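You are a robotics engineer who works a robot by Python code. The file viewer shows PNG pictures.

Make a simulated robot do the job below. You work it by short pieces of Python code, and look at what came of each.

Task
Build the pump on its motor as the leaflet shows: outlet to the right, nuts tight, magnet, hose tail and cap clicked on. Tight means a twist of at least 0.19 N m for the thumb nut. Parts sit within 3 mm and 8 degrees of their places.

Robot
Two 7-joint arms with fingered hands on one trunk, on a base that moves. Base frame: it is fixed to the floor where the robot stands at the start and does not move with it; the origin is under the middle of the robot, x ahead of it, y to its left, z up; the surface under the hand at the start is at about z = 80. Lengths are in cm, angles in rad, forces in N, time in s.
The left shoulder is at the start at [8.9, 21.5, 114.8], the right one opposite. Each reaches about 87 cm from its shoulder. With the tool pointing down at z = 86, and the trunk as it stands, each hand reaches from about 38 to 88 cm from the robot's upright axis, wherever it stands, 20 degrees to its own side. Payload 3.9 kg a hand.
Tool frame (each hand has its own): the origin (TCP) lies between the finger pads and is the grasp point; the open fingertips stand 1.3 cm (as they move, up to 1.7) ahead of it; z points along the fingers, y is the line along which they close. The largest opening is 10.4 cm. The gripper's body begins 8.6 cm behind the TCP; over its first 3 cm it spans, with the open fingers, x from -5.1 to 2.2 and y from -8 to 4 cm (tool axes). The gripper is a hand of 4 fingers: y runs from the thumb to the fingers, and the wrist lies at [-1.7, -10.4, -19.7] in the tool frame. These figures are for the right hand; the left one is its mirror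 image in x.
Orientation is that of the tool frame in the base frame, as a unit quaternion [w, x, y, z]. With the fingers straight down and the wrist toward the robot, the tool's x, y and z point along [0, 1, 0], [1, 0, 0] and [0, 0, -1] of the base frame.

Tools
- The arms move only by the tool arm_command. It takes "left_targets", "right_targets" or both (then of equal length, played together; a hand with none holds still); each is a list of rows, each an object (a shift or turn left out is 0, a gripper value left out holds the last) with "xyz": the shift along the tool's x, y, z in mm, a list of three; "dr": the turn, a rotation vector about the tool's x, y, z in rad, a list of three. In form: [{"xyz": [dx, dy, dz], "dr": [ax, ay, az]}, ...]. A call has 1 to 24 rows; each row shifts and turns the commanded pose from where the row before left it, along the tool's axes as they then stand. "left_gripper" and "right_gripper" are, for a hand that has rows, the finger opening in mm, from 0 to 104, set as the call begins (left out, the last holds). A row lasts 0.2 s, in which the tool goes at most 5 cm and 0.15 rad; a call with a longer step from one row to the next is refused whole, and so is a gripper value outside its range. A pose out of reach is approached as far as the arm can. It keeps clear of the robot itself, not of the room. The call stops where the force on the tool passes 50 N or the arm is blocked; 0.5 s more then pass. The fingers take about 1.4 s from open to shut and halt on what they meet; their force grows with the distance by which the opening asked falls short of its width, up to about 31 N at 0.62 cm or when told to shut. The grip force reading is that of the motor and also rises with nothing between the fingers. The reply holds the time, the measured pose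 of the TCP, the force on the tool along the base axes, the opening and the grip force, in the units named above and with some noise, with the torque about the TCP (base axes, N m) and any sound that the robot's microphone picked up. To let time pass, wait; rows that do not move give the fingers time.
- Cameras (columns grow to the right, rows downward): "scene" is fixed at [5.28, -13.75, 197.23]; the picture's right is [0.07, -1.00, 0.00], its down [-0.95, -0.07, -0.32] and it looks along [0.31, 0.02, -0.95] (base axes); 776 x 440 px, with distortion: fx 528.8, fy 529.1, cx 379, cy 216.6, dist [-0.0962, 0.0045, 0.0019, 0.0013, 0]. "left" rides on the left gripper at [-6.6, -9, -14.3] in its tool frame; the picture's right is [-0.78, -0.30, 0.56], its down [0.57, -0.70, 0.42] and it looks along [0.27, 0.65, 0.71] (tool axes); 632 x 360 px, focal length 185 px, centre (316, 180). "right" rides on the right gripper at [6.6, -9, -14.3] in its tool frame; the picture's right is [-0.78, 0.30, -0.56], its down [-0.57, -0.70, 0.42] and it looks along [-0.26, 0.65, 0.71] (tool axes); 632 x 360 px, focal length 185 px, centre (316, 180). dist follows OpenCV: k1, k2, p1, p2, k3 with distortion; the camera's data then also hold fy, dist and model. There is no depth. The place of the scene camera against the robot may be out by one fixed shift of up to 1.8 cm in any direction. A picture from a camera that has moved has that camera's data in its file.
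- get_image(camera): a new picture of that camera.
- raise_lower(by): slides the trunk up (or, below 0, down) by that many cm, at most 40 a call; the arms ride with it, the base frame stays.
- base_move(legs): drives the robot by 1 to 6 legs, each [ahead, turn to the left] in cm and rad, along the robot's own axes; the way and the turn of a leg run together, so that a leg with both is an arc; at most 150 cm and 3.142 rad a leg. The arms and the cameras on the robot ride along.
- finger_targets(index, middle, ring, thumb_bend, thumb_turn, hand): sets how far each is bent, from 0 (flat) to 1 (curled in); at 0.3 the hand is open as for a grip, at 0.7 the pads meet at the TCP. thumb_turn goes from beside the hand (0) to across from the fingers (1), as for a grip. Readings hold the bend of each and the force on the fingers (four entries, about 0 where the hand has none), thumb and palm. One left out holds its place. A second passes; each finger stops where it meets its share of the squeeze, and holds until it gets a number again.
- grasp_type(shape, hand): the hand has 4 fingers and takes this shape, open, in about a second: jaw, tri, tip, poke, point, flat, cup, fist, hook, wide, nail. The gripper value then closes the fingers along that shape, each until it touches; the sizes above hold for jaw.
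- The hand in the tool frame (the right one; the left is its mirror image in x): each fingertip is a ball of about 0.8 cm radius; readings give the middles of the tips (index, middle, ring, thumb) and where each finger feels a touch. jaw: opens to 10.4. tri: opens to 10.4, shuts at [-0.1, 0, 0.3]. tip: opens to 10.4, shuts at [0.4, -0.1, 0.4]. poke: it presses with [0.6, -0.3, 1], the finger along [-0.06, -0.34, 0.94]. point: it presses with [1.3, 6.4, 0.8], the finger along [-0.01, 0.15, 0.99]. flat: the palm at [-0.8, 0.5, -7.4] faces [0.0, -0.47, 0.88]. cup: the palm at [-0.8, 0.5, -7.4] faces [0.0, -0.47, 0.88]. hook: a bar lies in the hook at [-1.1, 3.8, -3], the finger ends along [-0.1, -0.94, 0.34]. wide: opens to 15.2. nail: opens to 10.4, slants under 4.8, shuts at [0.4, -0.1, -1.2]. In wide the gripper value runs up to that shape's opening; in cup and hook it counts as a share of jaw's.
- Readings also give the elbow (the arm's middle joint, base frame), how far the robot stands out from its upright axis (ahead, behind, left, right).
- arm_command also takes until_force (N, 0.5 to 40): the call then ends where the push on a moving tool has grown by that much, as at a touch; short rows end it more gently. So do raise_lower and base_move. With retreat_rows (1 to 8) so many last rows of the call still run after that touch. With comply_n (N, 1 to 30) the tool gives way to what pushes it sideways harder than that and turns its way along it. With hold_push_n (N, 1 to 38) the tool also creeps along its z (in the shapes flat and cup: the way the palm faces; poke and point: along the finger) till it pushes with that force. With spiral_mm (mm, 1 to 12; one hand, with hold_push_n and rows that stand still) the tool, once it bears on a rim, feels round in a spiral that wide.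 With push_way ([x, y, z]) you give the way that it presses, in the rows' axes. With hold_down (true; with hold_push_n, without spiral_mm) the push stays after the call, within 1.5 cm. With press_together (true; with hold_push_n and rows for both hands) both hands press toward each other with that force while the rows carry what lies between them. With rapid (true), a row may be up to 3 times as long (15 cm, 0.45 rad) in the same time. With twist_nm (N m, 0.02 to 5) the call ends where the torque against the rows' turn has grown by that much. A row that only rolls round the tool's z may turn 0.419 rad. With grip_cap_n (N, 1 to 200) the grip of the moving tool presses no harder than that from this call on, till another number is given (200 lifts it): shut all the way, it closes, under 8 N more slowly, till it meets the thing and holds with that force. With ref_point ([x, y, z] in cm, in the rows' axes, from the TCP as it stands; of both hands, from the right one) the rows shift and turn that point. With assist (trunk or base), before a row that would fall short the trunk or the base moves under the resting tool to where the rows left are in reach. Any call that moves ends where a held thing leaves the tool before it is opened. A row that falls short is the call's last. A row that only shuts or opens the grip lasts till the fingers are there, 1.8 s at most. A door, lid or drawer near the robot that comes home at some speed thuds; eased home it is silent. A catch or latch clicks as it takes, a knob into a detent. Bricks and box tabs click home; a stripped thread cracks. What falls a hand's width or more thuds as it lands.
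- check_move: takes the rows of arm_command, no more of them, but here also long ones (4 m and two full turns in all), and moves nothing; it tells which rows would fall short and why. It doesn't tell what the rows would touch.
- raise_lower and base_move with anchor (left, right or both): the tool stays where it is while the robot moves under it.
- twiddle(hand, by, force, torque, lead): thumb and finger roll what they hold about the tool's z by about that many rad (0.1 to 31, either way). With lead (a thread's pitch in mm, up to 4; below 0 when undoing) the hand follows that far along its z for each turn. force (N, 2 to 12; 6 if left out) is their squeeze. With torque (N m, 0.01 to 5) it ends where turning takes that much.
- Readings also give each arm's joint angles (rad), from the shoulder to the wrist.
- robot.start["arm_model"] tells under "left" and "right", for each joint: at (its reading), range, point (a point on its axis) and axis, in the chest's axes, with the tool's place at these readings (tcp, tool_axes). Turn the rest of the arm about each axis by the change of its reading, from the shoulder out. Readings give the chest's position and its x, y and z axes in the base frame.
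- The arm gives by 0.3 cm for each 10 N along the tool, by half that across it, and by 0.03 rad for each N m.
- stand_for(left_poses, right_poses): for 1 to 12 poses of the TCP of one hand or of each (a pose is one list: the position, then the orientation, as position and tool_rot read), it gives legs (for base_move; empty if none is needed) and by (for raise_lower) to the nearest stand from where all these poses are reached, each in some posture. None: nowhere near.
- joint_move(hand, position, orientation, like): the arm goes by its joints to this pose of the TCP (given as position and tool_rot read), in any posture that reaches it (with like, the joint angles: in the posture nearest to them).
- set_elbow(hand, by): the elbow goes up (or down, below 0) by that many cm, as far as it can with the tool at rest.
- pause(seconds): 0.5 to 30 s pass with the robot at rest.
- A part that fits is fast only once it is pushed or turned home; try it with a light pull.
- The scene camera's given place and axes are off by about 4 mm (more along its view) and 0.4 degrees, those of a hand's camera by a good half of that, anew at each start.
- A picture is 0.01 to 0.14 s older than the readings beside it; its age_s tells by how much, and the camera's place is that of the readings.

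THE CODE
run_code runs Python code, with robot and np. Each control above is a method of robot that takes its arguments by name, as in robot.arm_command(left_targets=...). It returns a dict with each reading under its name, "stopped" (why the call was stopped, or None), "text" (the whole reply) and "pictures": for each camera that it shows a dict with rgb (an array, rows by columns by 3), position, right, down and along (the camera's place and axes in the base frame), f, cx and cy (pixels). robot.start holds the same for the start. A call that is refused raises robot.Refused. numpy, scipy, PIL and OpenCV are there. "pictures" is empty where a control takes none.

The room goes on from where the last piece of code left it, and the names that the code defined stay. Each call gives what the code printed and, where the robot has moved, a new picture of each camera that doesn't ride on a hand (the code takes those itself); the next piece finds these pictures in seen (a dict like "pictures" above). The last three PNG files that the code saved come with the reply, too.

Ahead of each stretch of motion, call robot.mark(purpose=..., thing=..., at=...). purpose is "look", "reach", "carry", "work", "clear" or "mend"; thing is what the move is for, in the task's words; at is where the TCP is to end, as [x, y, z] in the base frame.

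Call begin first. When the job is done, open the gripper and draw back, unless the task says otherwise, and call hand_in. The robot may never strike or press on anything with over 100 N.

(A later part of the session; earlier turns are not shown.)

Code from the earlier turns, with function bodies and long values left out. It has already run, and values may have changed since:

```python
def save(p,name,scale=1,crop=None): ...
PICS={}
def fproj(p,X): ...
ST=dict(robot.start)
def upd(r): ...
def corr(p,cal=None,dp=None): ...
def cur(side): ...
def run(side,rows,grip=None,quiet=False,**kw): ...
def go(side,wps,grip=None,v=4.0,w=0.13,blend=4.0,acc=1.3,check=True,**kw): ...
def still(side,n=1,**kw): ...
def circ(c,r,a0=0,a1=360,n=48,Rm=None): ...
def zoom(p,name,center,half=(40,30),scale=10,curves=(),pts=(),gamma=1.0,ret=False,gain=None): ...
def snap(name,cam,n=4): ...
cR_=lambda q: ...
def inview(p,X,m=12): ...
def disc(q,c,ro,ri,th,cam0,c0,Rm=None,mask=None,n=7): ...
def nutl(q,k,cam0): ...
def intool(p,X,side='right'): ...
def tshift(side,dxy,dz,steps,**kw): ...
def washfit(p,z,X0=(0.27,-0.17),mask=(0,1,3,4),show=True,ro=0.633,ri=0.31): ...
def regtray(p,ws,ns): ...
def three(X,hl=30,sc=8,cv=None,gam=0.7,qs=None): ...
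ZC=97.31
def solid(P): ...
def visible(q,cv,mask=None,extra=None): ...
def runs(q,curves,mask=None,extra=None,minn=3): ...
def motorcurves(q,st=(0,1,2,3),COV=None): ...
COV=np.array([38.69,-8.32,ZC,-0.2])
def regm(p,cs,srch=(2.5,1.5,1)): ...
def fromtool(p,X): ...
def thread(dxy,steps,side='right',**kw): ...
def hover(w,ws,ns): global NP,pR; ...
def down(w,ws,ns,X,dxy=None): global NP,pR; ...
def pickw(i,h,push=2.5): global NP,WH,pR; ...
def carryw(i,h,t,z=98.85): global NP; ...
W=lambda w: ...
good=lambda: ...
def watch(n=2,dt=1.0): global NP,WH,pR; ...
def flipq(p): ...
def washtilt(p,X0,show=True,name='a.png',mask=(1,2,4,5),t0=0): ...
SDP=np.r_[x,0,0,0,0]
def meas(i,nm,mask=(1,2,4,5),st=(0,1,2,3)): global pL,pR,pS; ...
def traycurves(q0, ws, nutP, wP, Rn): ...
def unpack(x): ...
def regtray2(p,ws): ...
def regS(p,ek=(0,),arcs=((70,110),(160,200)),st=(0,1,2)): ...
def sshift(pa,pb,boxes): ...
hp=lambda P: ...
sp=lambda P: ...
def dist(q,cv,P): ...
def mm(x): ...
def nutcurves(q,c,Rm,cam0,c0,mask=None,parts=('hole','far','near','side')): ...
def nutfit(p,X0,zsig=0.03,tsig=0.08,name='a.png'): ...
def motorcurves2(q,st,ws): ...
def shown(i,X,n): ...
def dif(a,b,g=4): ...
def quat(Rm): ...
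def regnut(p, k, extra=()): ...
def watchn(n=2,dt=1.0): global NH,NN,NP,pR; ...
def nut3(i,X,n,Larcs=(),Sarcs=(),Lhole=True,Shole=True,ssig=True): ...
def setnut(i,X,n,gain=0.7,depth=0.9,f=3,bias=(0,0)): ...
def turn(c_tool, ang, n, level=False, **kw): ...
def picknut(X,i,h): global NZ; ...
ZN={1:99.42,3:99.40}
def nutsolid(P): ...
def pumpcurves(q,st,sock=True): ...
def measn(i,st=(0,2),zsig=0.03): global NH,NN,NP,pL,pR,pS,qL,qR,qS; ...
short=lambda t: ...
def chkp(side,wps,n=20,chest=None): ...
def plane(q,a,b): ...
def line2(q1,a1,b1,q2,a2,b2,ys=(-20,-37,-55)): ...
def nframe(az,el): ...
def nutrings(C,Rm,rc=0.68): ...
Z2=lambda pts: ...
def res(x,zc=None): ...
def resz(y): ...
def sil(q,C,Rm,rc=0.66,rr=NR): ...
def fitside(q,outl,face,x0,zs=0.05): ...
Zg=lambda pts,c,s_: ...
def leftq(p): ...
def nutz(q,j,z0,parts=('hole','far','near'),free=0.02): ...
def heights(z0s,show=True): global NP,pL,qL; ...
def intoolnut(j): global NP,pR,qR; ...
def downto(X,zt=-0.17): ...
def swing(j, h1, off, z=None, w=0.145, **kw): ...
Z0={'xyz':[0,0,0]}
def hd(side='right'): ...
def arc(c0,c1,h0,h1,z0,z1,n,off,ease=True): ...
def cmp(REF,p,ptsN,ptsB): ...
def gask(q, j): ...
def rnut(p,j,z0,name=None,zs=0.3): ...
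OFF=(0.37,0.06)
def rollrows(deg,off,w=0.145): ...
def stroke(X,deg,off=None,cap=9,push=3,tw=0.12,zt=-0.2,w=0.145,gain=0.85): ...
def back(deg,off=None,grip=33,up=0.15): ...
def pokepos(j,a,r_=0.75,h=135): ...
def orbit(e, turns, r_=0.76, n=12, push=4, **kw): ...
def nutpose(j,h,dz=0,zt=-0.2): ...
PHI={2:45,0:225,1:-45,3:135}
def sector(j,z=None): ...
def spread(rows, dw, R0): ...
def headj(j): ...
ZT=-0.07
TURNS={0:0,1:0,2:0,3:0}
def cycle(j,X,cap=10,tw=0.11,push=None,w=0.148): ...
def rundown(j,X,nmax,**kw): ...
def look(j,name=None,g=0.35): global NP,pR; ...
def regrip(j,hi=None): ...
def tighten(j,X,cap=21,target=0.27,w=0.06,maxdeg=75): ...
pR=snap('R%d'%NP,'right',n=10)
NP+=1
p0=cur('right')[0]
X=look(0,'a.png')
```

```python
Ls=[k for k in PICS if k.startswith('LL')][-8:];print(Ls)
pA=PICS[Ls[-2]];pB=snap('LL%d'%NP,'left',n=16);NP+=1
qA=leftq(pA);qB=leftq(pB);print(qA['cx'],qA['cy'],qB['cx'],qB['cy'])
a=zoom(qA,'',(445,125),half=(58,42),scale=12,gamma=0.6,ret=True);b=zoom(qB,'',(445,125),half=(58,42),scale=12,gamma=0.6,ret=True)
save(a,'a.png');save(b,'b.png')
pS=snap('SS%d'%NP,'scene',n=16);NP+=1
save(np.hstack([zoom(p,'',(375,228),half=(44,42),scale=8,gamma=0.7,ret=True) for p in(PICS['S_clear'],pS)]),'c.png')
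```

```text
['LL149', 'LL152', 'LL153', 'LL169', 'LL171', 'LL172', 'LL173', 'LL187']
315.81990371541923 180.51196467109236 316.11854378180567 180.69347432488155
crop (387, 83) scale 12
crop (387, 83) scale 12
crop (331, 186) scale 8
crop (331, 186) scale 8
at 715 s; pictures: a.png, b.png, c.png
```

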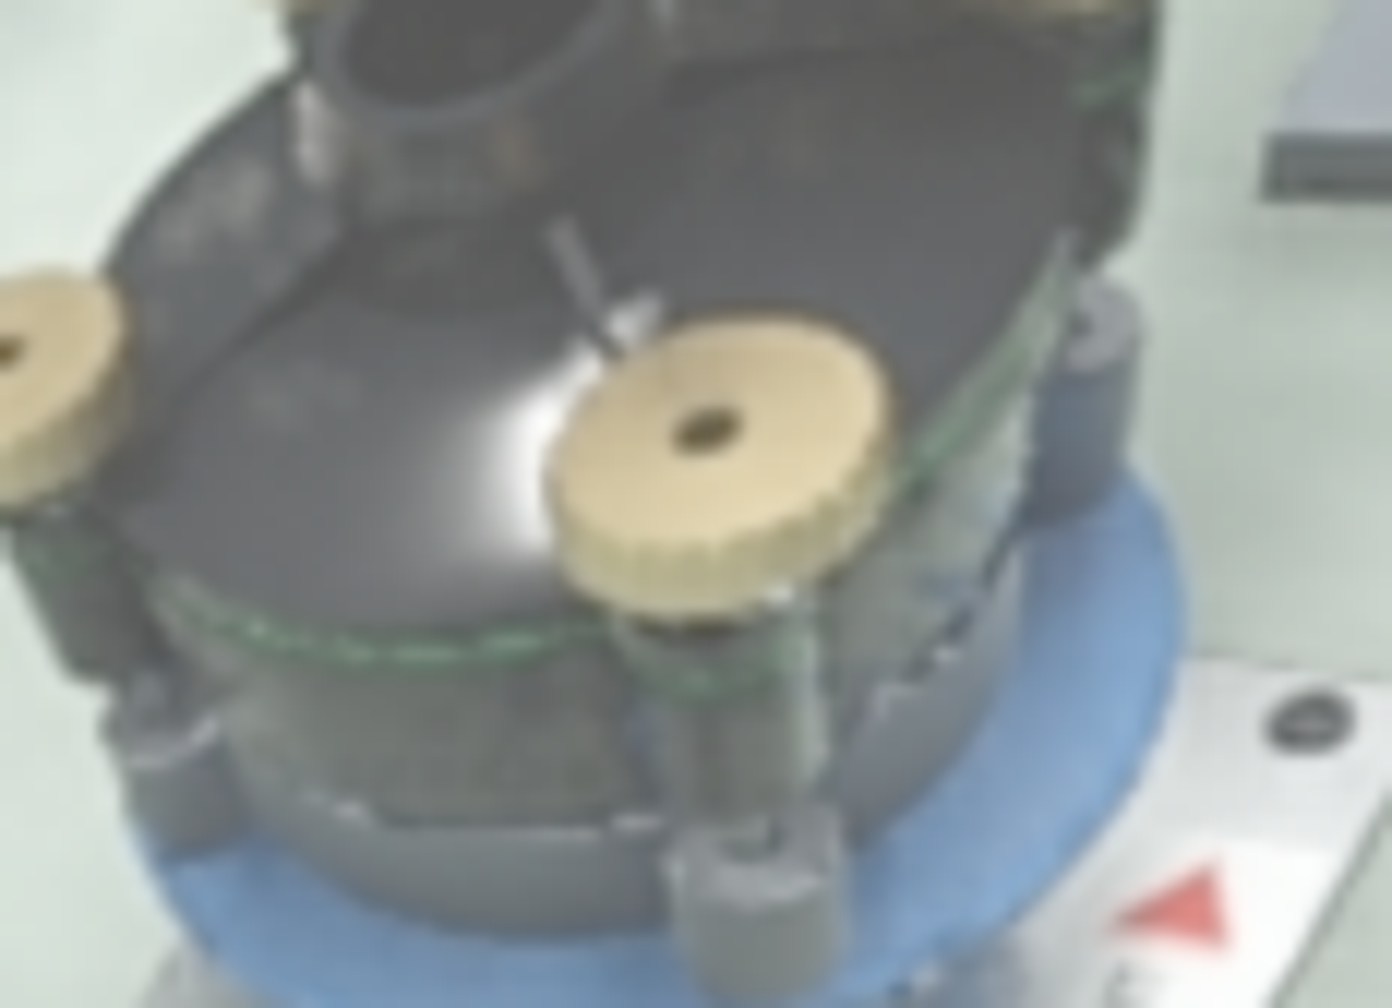

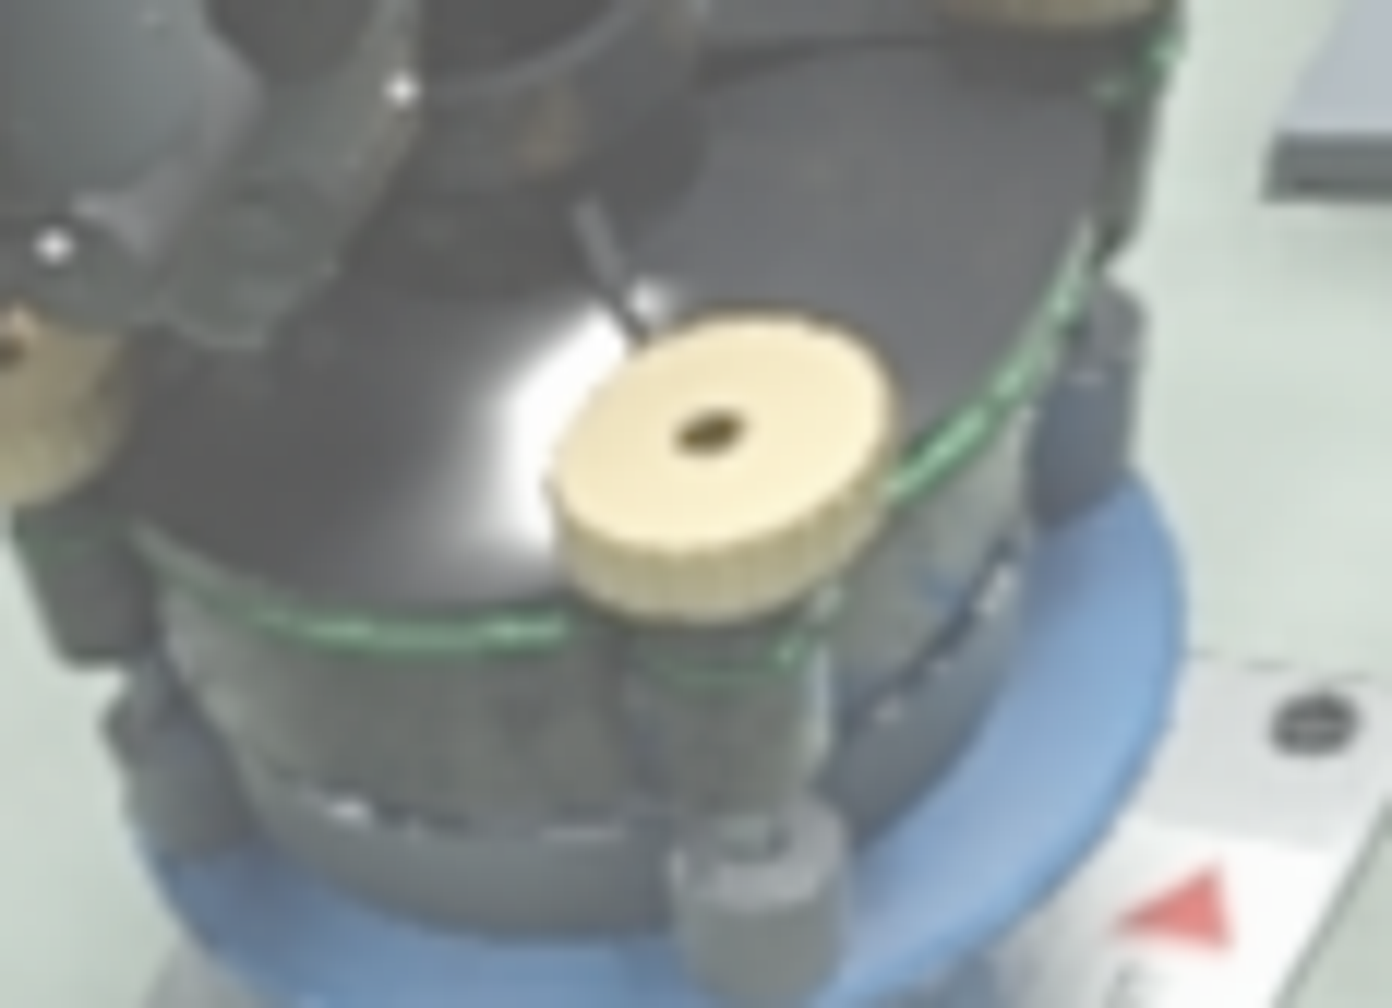

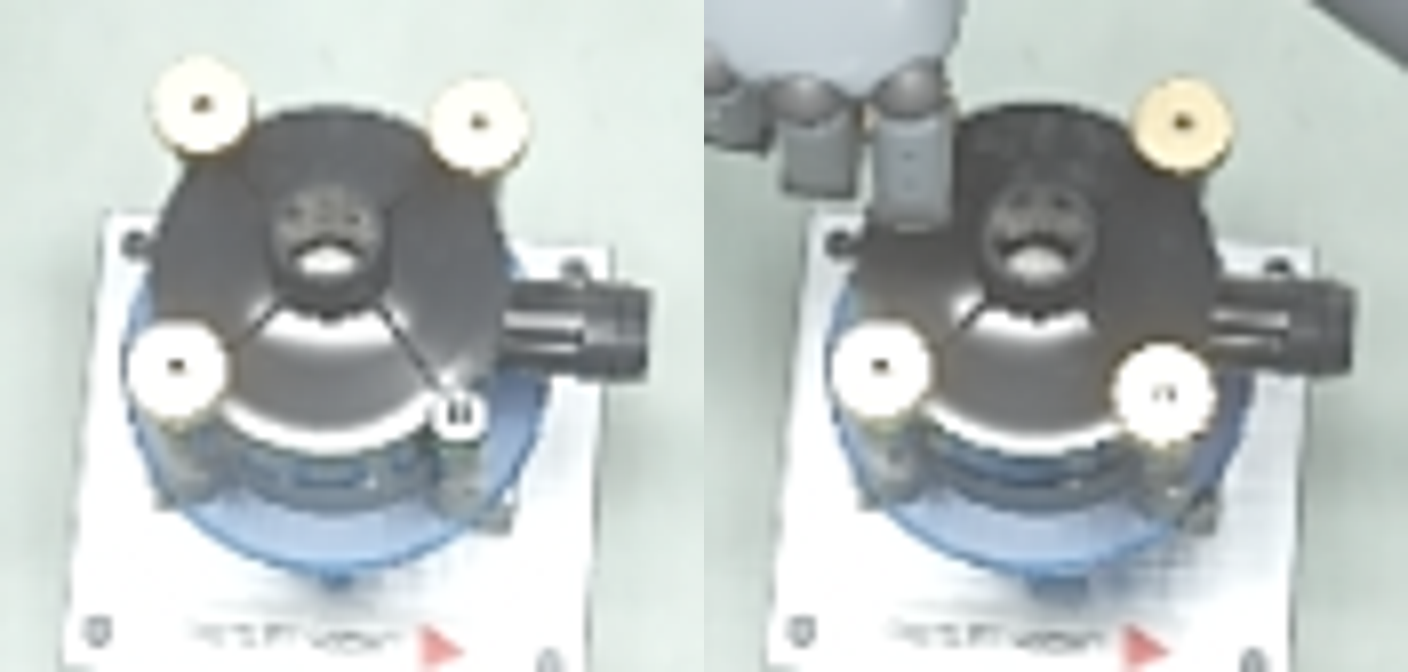

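```python
ZN.update({2:99.04});LIFT={0:0.22,1:0.1,3:0.1,2:0}
def sector(j,z=None):
    z=ZN[j] if z is None else z;z=max(z-LIFT[j],99.0)
    rr=3.02+(99.26-(z-0.05))/0.48;th=np.degrees(np.arccos(np.clip((4.87**2+2.5**2-rr**2)/(2*4.87*2.5),-1,1)));th=max(th,34)
    return (PHI[j]+th-11,PHI[j]+172-th) if j in(1,2) else (PHI[j]-188+th,PHI[j]-11-th)
def downto(X,zt=-0.07):
    d=X[2]-zt
    return tshift('right',(X[0]-OFF[0],X[1]-OFF[1]),0,[d*0.15,d*0.45,d*0.72,d*0.9,d],until_force=2.5)
print(sector(0))
r=downto(X);X=look(0,'a.png')
robot.mark(purpose='work',thing='thumb nut (far left, run down)',at=list(nutpose(0,100,-0.3)[:3]))
if ST['right_wrist_force'][2]<2:
    r,X=rundown(0,X,1,push=2.5)
    if X is not None: r,X=rundown(0,X,3)
    if X is not None: X=look(0,'a.png')
```

```text
(np.float64(75.78459710196302), np.float64(175.21540289803698))
[right] t=715.8 p=[42.13 -4.43 99.49] h=177.6 zax=[-0.01  -0.008] F=[-0.2, 0.2, -0.5] M=[0.01, 0.02, 0.0] w=3.34 gf=0.1 ff=[0.1, 0.0, 0.0, 0.0, 0.1, 0.0]
   >> right joints allow a turn about the tool's z of: [4.538, -1.222]
a.png crop (235, 185) scale 9
   nut 0 z 99.370 (99.382) tool [0.39 0.17 0.03]
stroke 178->118 t=4.3 F [4.5, 4.2, -0.2] Mz 0.13 ff [ 8.9 12.5] turns 0.16 stopped in row 10 (right hand): the torque grew by the amount asked; the commanded pose is now the measured one
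at 720 s; pictures: scene, a.png
```

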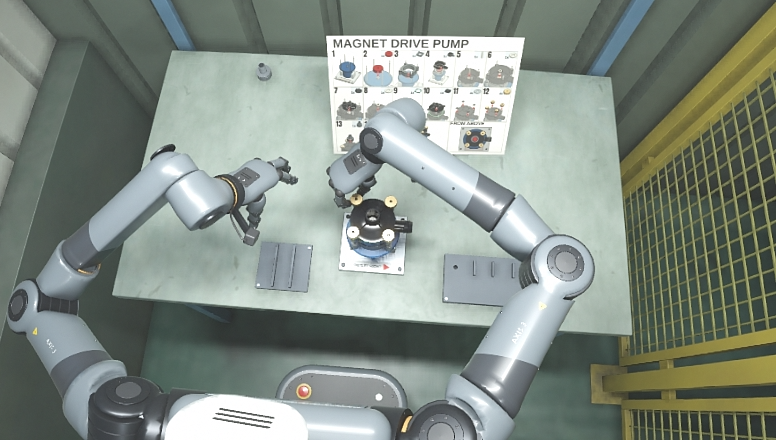

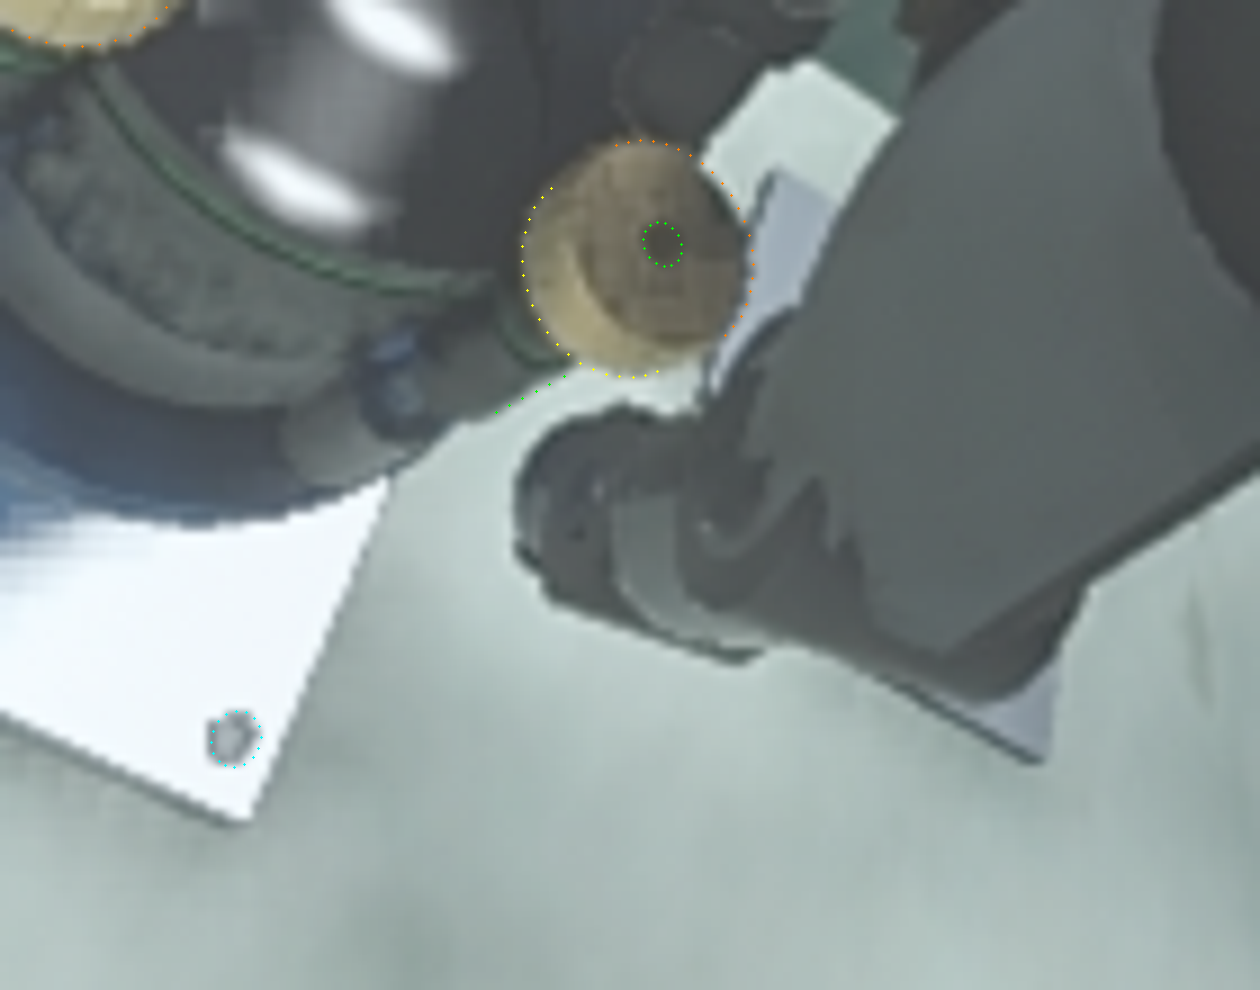

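```python
print(ST['right_touch'],ST['right_fingertips'],ST['right_moment'],cur('right')[0])
pR=snap('Rk1','right',n=16);pB=snap('LLk1','left',n=16);qB=leftq(pB);pS=snap('SSk1','scene',n=16)
zoom(pR,'a.png',(290,215),half=(70,50),scale=10,gamma=0.6)
zoom(qB,'b.png',(440,112),half=(70,58),scale=10,gamma=0.6)
save(np.hstack([zoom(p,'',(375,228),half=(44,42),scale=8,gamma=0.7,ret=True) for p in(PICS['S_clear'],pS)]),'c.png')
```

```text
[[0.61, 1.1, 0.38], None, None, [0.11, -1.13, 0.2]] [[0.79, 1.56, 0.42], [-1.14, -0.15, -5.67], [-3.1, -0.51, -6.41], [-0.22, -1.44, 0.16]] [0.02, 0.02, 0.13] [42.737 -4.278 99.038]
a.png crop (220, 165) scale 10
b.png crop (370, 54) scale 10
crop (331, 186) scale 8
crop (331, 186) scale 8
at 720 s; pictures: a.png, b.png, c.png
```

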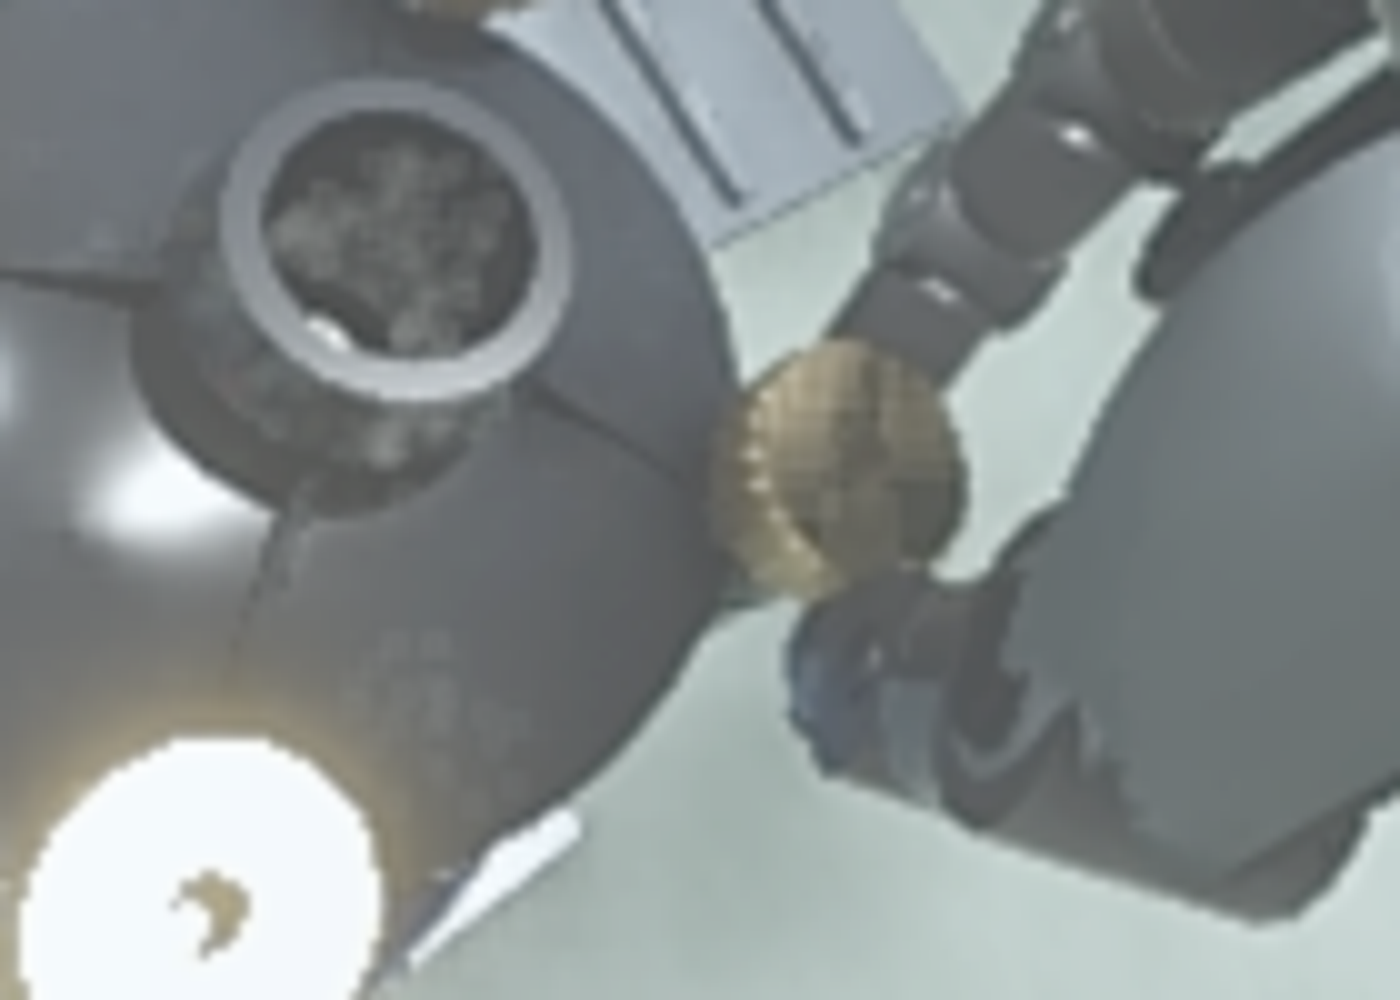

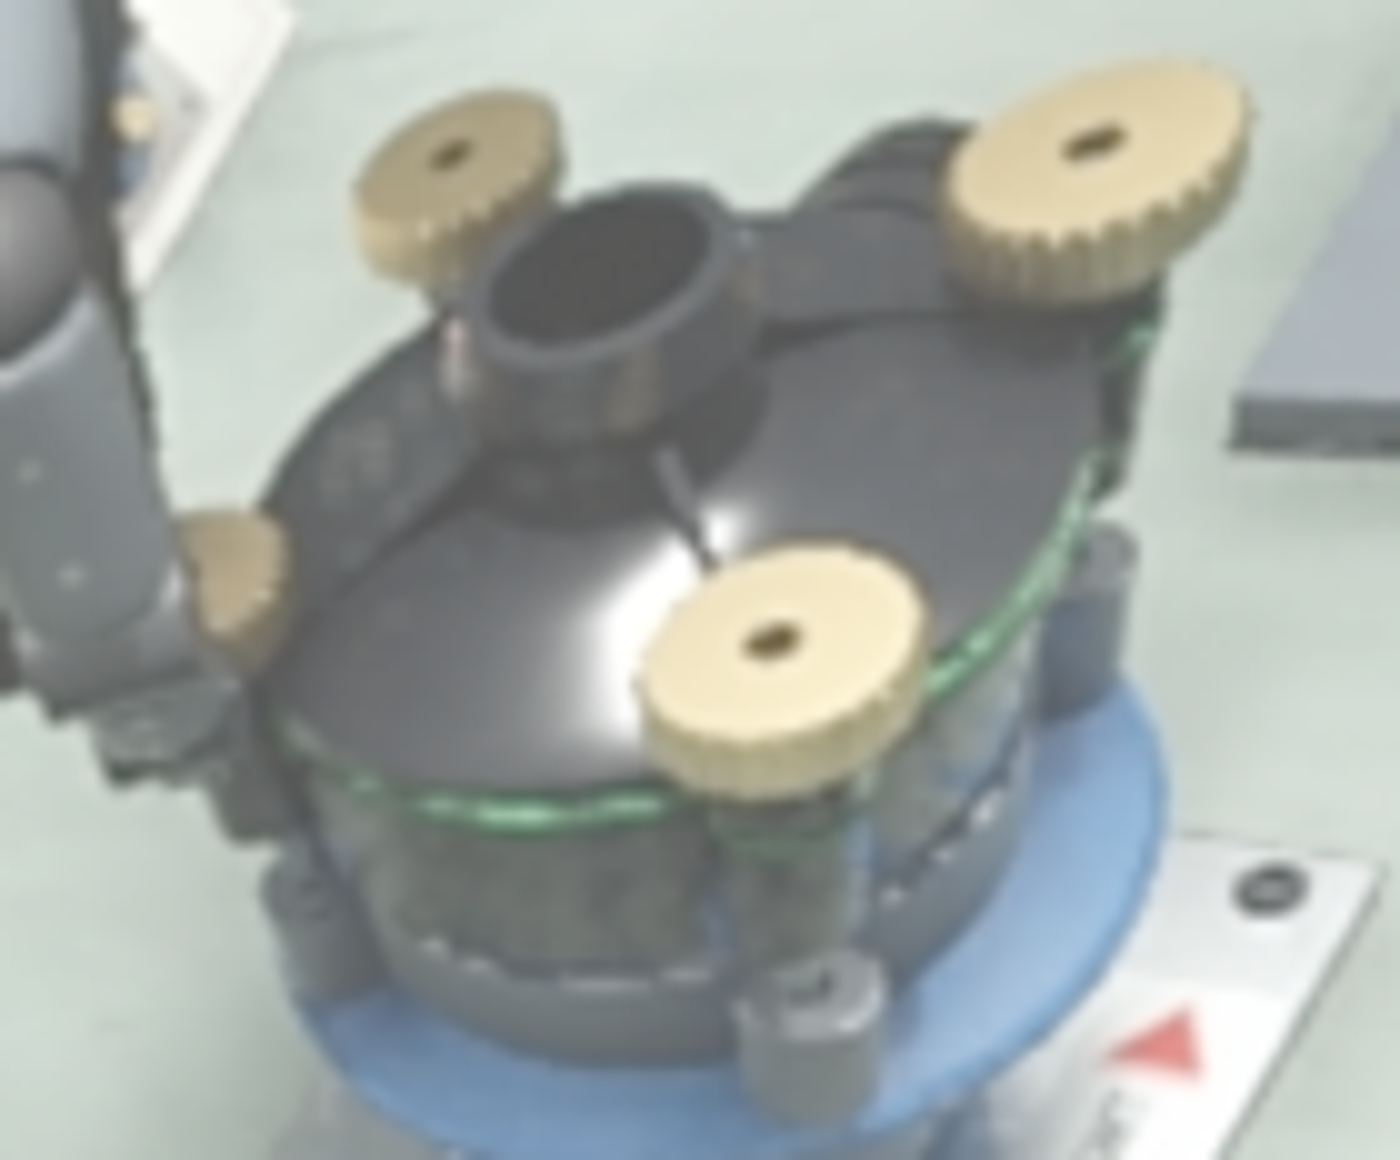

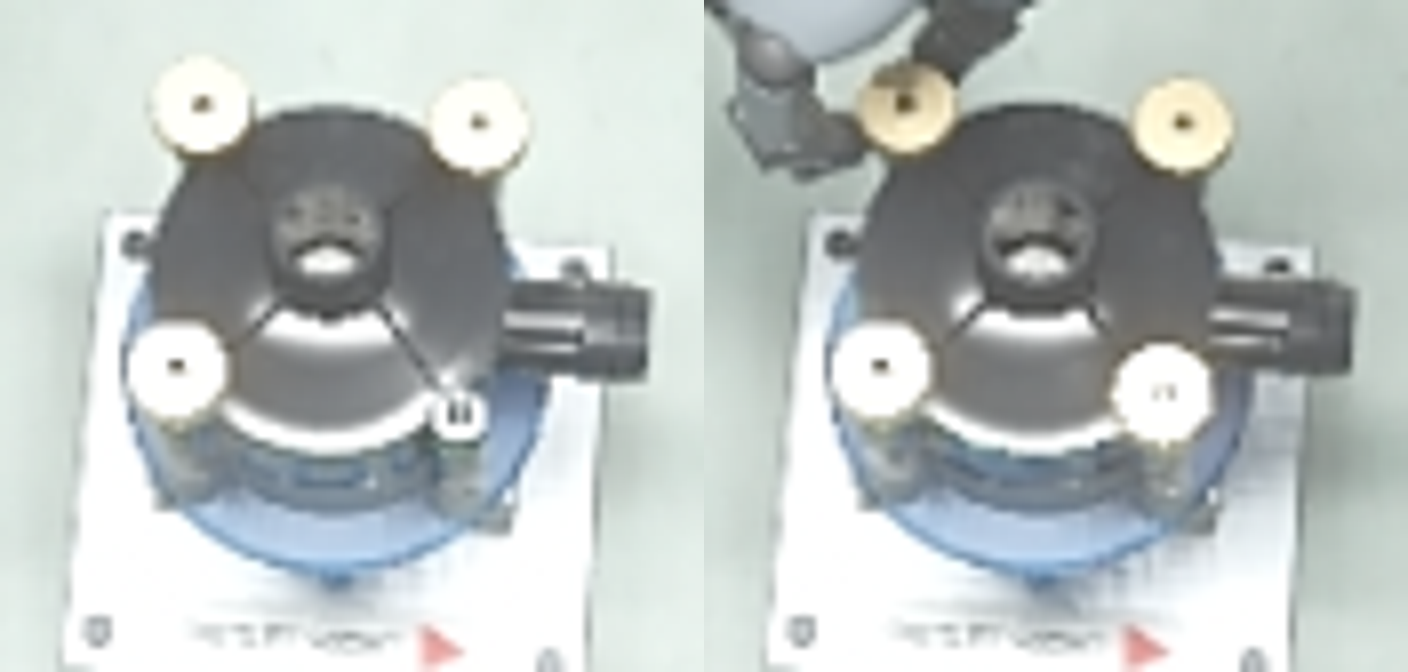

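```python
pA=PICS['LL172'];qA=leftq(pA);off=np.array([qB['cx']-qA['cx'],qB['cy']-qA['cy']]);print(off)
pts={'socket':(428,84),'socket base':(428,103),'rib':(436,104),'gasketW':(420,136),'gasketS':(468,118),'NWboss':(394,138),'SWboss':(448,146),'SEboss':(479,100),'outlet':(460,69),'spacerSW':(450,160),'spacerNW':(399,146),'hous/spacerW':(425,151),'NEnut':(414,70),'SWnut':(446,118)}
s=sshift(pA,pB,list(pts.values()))-off
for k,v in zip(pts,s):print(k,v.round(2))
qS=dict(corr(pS,None,SDP));qS['_c']=1
sS=sshift(PICS['S_clear'],pS,[(372,215),(372,221),(405,227),(391,201),(353,232),(343,265),(398,266)]);print(sS.round(2))
P=np.array([38.69,-8.32,100.68])
J=np.vstack([np.array([(fproj(q,P+e*0.1)-fproj(q,P))[0]/0.1 for e in np.eye(3)]).T for q in(qB,qS)]);print(J.round(1))
print('socket moved',np.linalg.lstsq(J,np.r_[s[0],sS[0]-sS[3:].mean(0)],rcond=None)[0])
```

```text
[0.704 0.417]
socket [ 5.09 -3.98]
socket base [ 2.52 -2.95]
rib [-3.    0.46]
gasketW [ 1.65 -1.36]
gasketS [0.36 0.16]
NWboss [-0.39 -1.13]
SWboss [ 0.64 -0.56]
SEboss [ 1.54 -0.89]
outlet [-0.43 -2.97]
spacerSW [1.31 0.06]
spacerNW [0.11 0.45]
hous/spacerW [-1.88 -0.77]
NEnut [ 0.34 -1.01]
SWnut [1.17 0.01]
[[ 0.58  0.13]
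 [ 0.54 -0.17]
 [-0.18 -0.41]
 [-0.01  0.34]
 [ 0.   -0.07]
 [-0.01  0.02]
 [-0.05 -0.08]]
[[-9.1 -4.4 -1.1]
 [ 0.1  7.  -7. ]
 [ 0.4 -5.1 -0.1]
 [-4.8 -0.3 -1.7]]
socket moved [-0.43  -0.203  0.391]
at 720 s; pictures: none, as the robot has not moved
```

```python
robot.mark(purpose='mend',thing='thumb nut (near right; slacken it, it tipped the cover)',at=list(nutpose(2,84)[:3]))
r=still('right',1,grip=33,quiet=True);p0=cur('right')[0]
r=go('right',[(p0[0],p0[1],103.1,115),nutpose(2,88,4.2),nutpose(2,84,1.9)],v=2.0,w=0.14,acc=0.8,blend=1.0)
X=look(2,'a.png');r=downto(X,-0.1);X=look(2,'b.png')
```

```text
[right] t=724.6 p=[ 35.39 -11.8  100.59] h=83.7 zax=[-0.002 -0.002] F=[-0.1, -0.1, -0.2] M=[0.0, -0.02, 0.0] w=3.49 gf=0.0 ff=[0.1, 0.1, 0.1, 0.1, 0.1, 0.1]
   >> right joints allow a turn about the tool's z of: [0.698, -2.967]
a.png crop (235, 185) scale 9
   nut 2 z 99.045 (99.030) tool [ 0.23 -0.06  1.53]
[right] t=726.0 p=[ 35.53 -11.98  98.93] h=83.8 zax=[-0.    -0.002] F=[-0.4, -0.7, 0.5] M=[0.03, 0.0, -0.01] w=3.49 gf=0.0 ff=[0.0, 0.0, 0.1, 0.1, 0.0, 0.0]
   >> right joints allow a turn about the tool's z of: [0.698, -2.967]
b.png crop (235, 185) scale 9
   nut 2 z 99.048 (99.036) tool [ 0.44  0.11 -0.  ]
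at 726 s; pictures: scene, a.png, b.png
```

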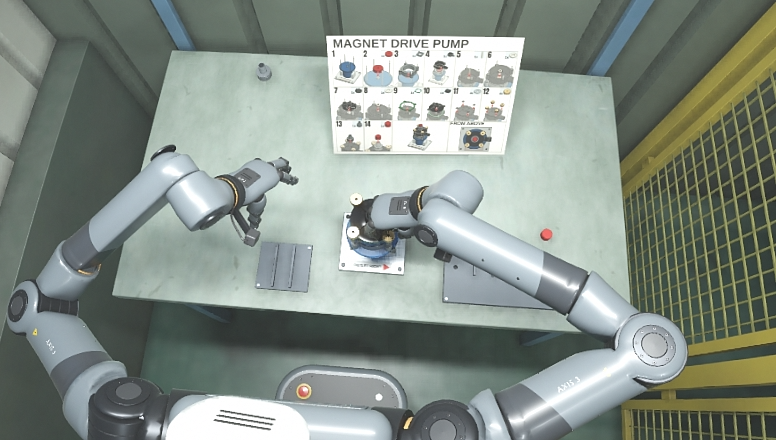

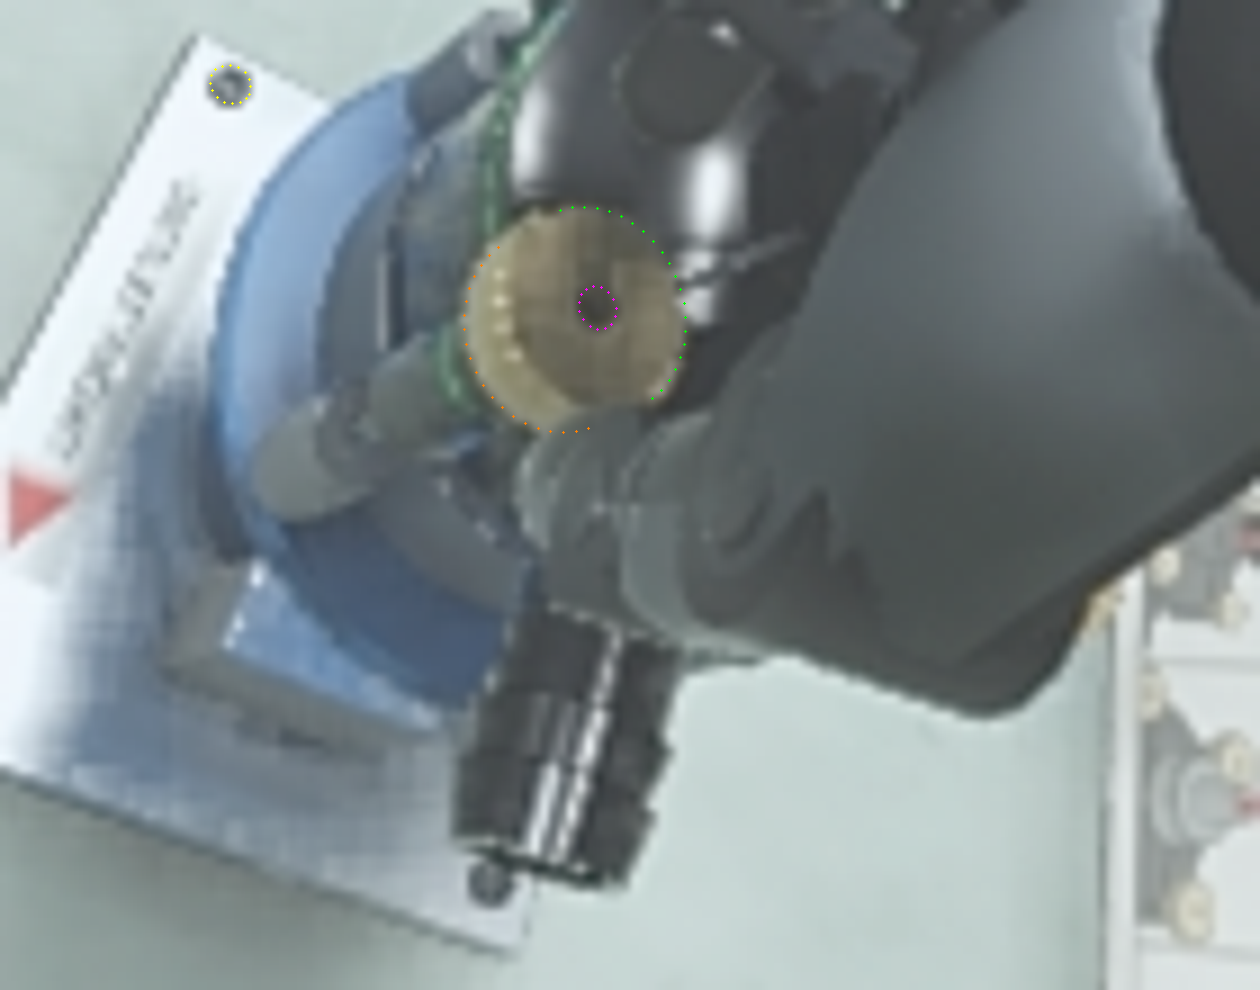

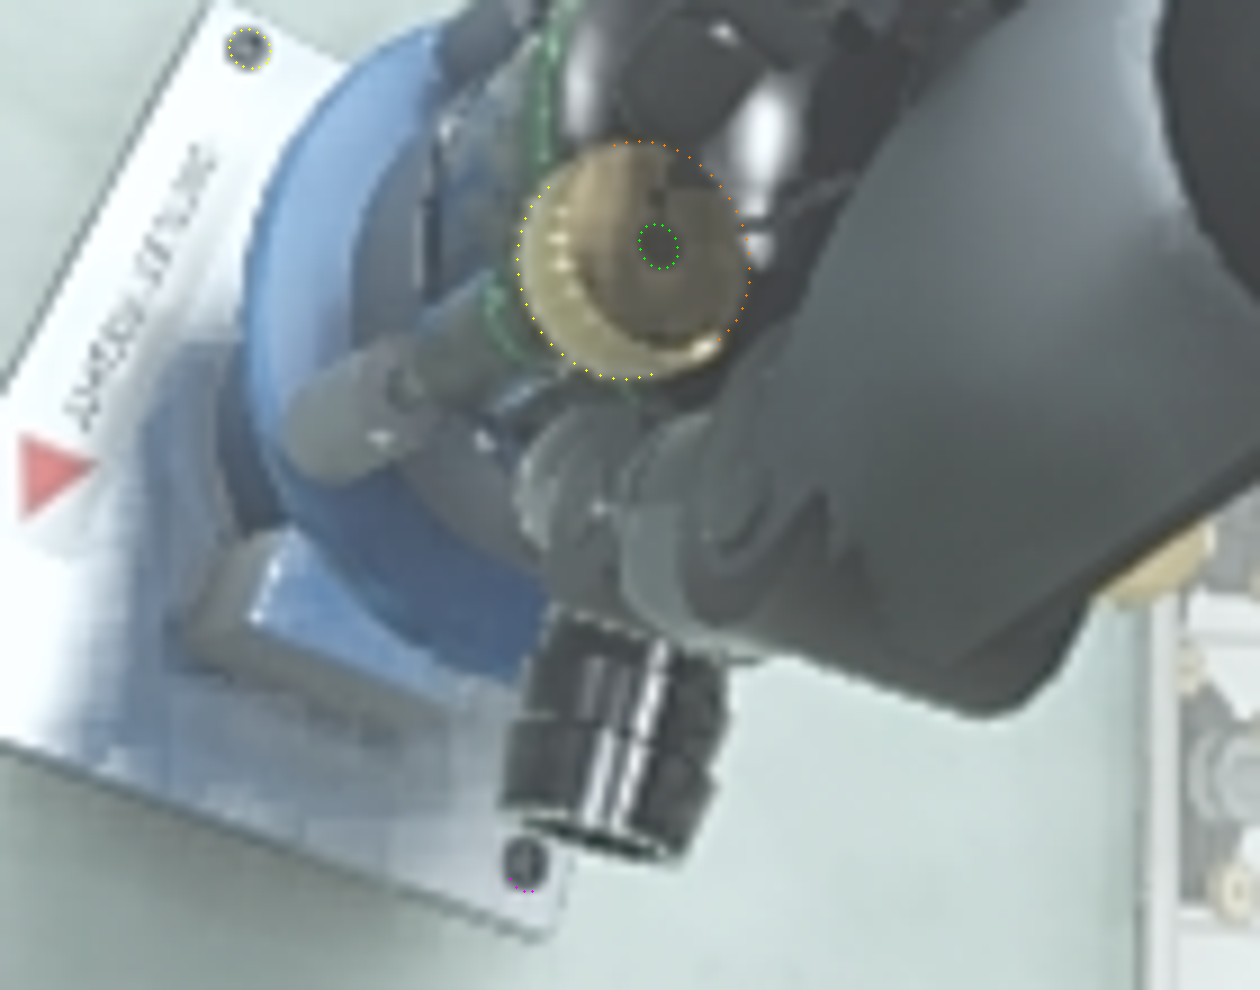

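```python
def tiltpic(name='b.png'):
    global pB,qB
    pB=snap('LLk','left',n=10);qB=leftq(pB);zoom(qB,name,(440,112),half=(70,58),scale=10,gamma=0.6,curves=[circ([*COV[:2],ZC+3.37],1.1,n=30)])
r=run('right',[{'xyz':[0.5,0.4,1.0]}],quiet=True)
r=still('right',1,grip=0,grip_cap_n=23,quiet=True);r=still('right',1,quiet=True);print(ST['right_finger_force'],ST['right_moment'],ST['right_touch'])
rows=spread(rollrows(-86,OFF,0.11),[0,0,0.02],cur('right')[1])
for k in range(0,len(rows),5):
    r=run('right',rows[k:k+5],quiet=True);print('h %.0f'%headj(2),ST['right_moment'],ST['right_wrist_force'],ST['right_finger forces'],r['stopped'],r.get('heard',''))
    if r['stopped']:break
tiltpic()
```

```text
23.5 [0.03, 0.01, -0.06] [[0.68, 1.17, 0.41], None, None, [0.01, -1.19, 0.23]]
h 111 [0.02, 0.02, -0.12] [0.0, 0.3, 0.1] [21.9, 0.0, 0.1, 0.0, 20.6, 0.0] None 
h 142 [-0.01, 0.0, -0.13] [-3.0, 2.6, 0.4] [22.5, 0.0, 0.0, 0.0, 20.0, 0.0] None 
h 170 [0.01, 0.03, -0.04] [-3.6, 2.3, 0.7] [21.4, 0.0, 0.0, 0.1, 18.5, 0.1] None 
b.png crop (370, 54) scale 10
at 733 s; pictures: scene, b.png
```

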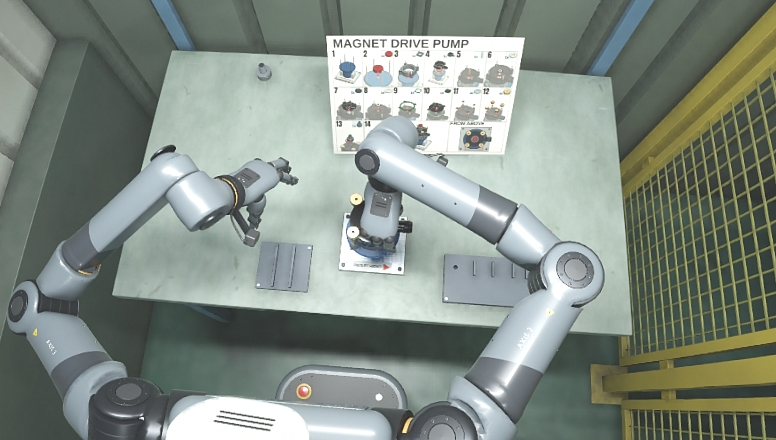

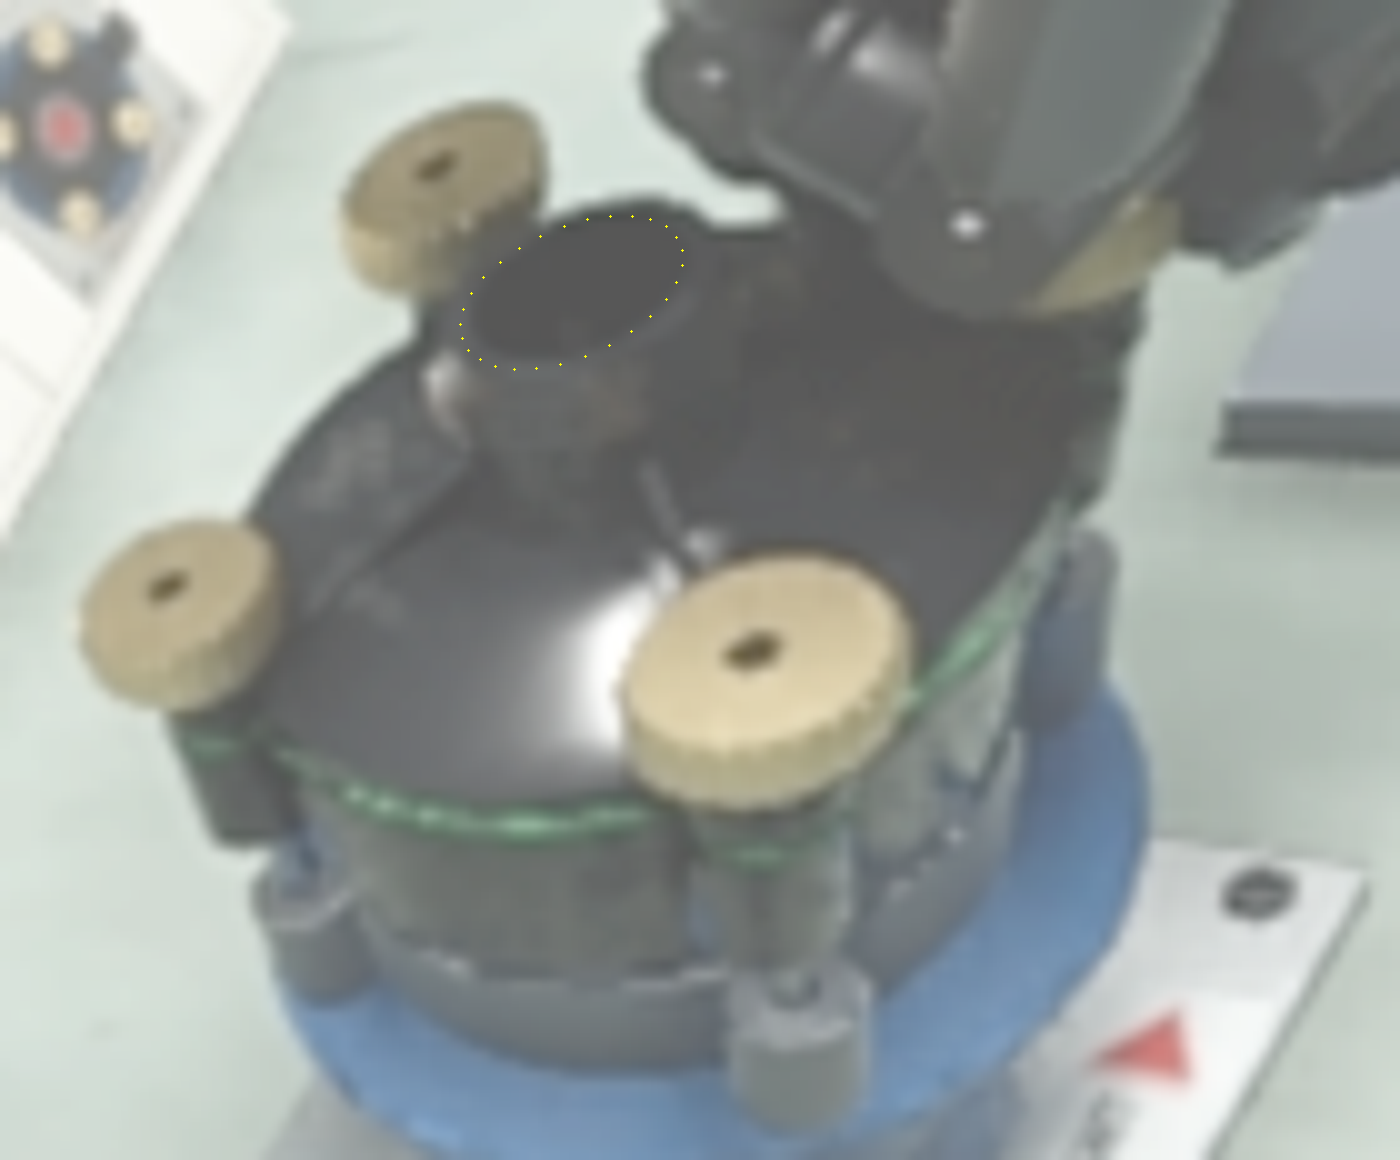

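```python
TURNS[2]-=86/360
r=run('right',[Z0]+rollrows(84,OFF),grip=32,quiet=True);X=look(2)
d=np.array([X[0]-OFF[0],X[1]-OFF[1],X[2]-ZT]);print(d)
if np.abs(d).max()>0.15: run('right',[{'xyz':[float(v*8) for v in d]}],quiet=True)
r=run('right',[Z0]+spread(rollrows(-86,OFF),[0,0,0.02],cur('right')[1]),grip=0,grip_cap_n=12);TURNS[2]-=86/360
tiltpic()
```

```text
nut 2 z 99.085 (99.067) tool [ 0.32  0.12 -0.12]
[-0.048  0.058 -0.046]
[right] t=740.7 p=[ 35.16 -11.42  98.95] h=172.0 zax=[-0.004 -0.001] F=[-3.1, -0.6, -0.2] M=[0.04, 0.06, -0.02] w=1.96 gf=12.2 ff=[8.3, 0.0, 0.0, 0.0, 5.5, 0.1]
   touch [[0.81, 1.18, 0.41], None, None, [-0.03, -1.13, 0.15]]
   >> right joints allow a turn about the tool's z of: [2.269, -1.571]
b.png crop (370, 54) scale 10
at 741 s; pictures: scene, b.png
```

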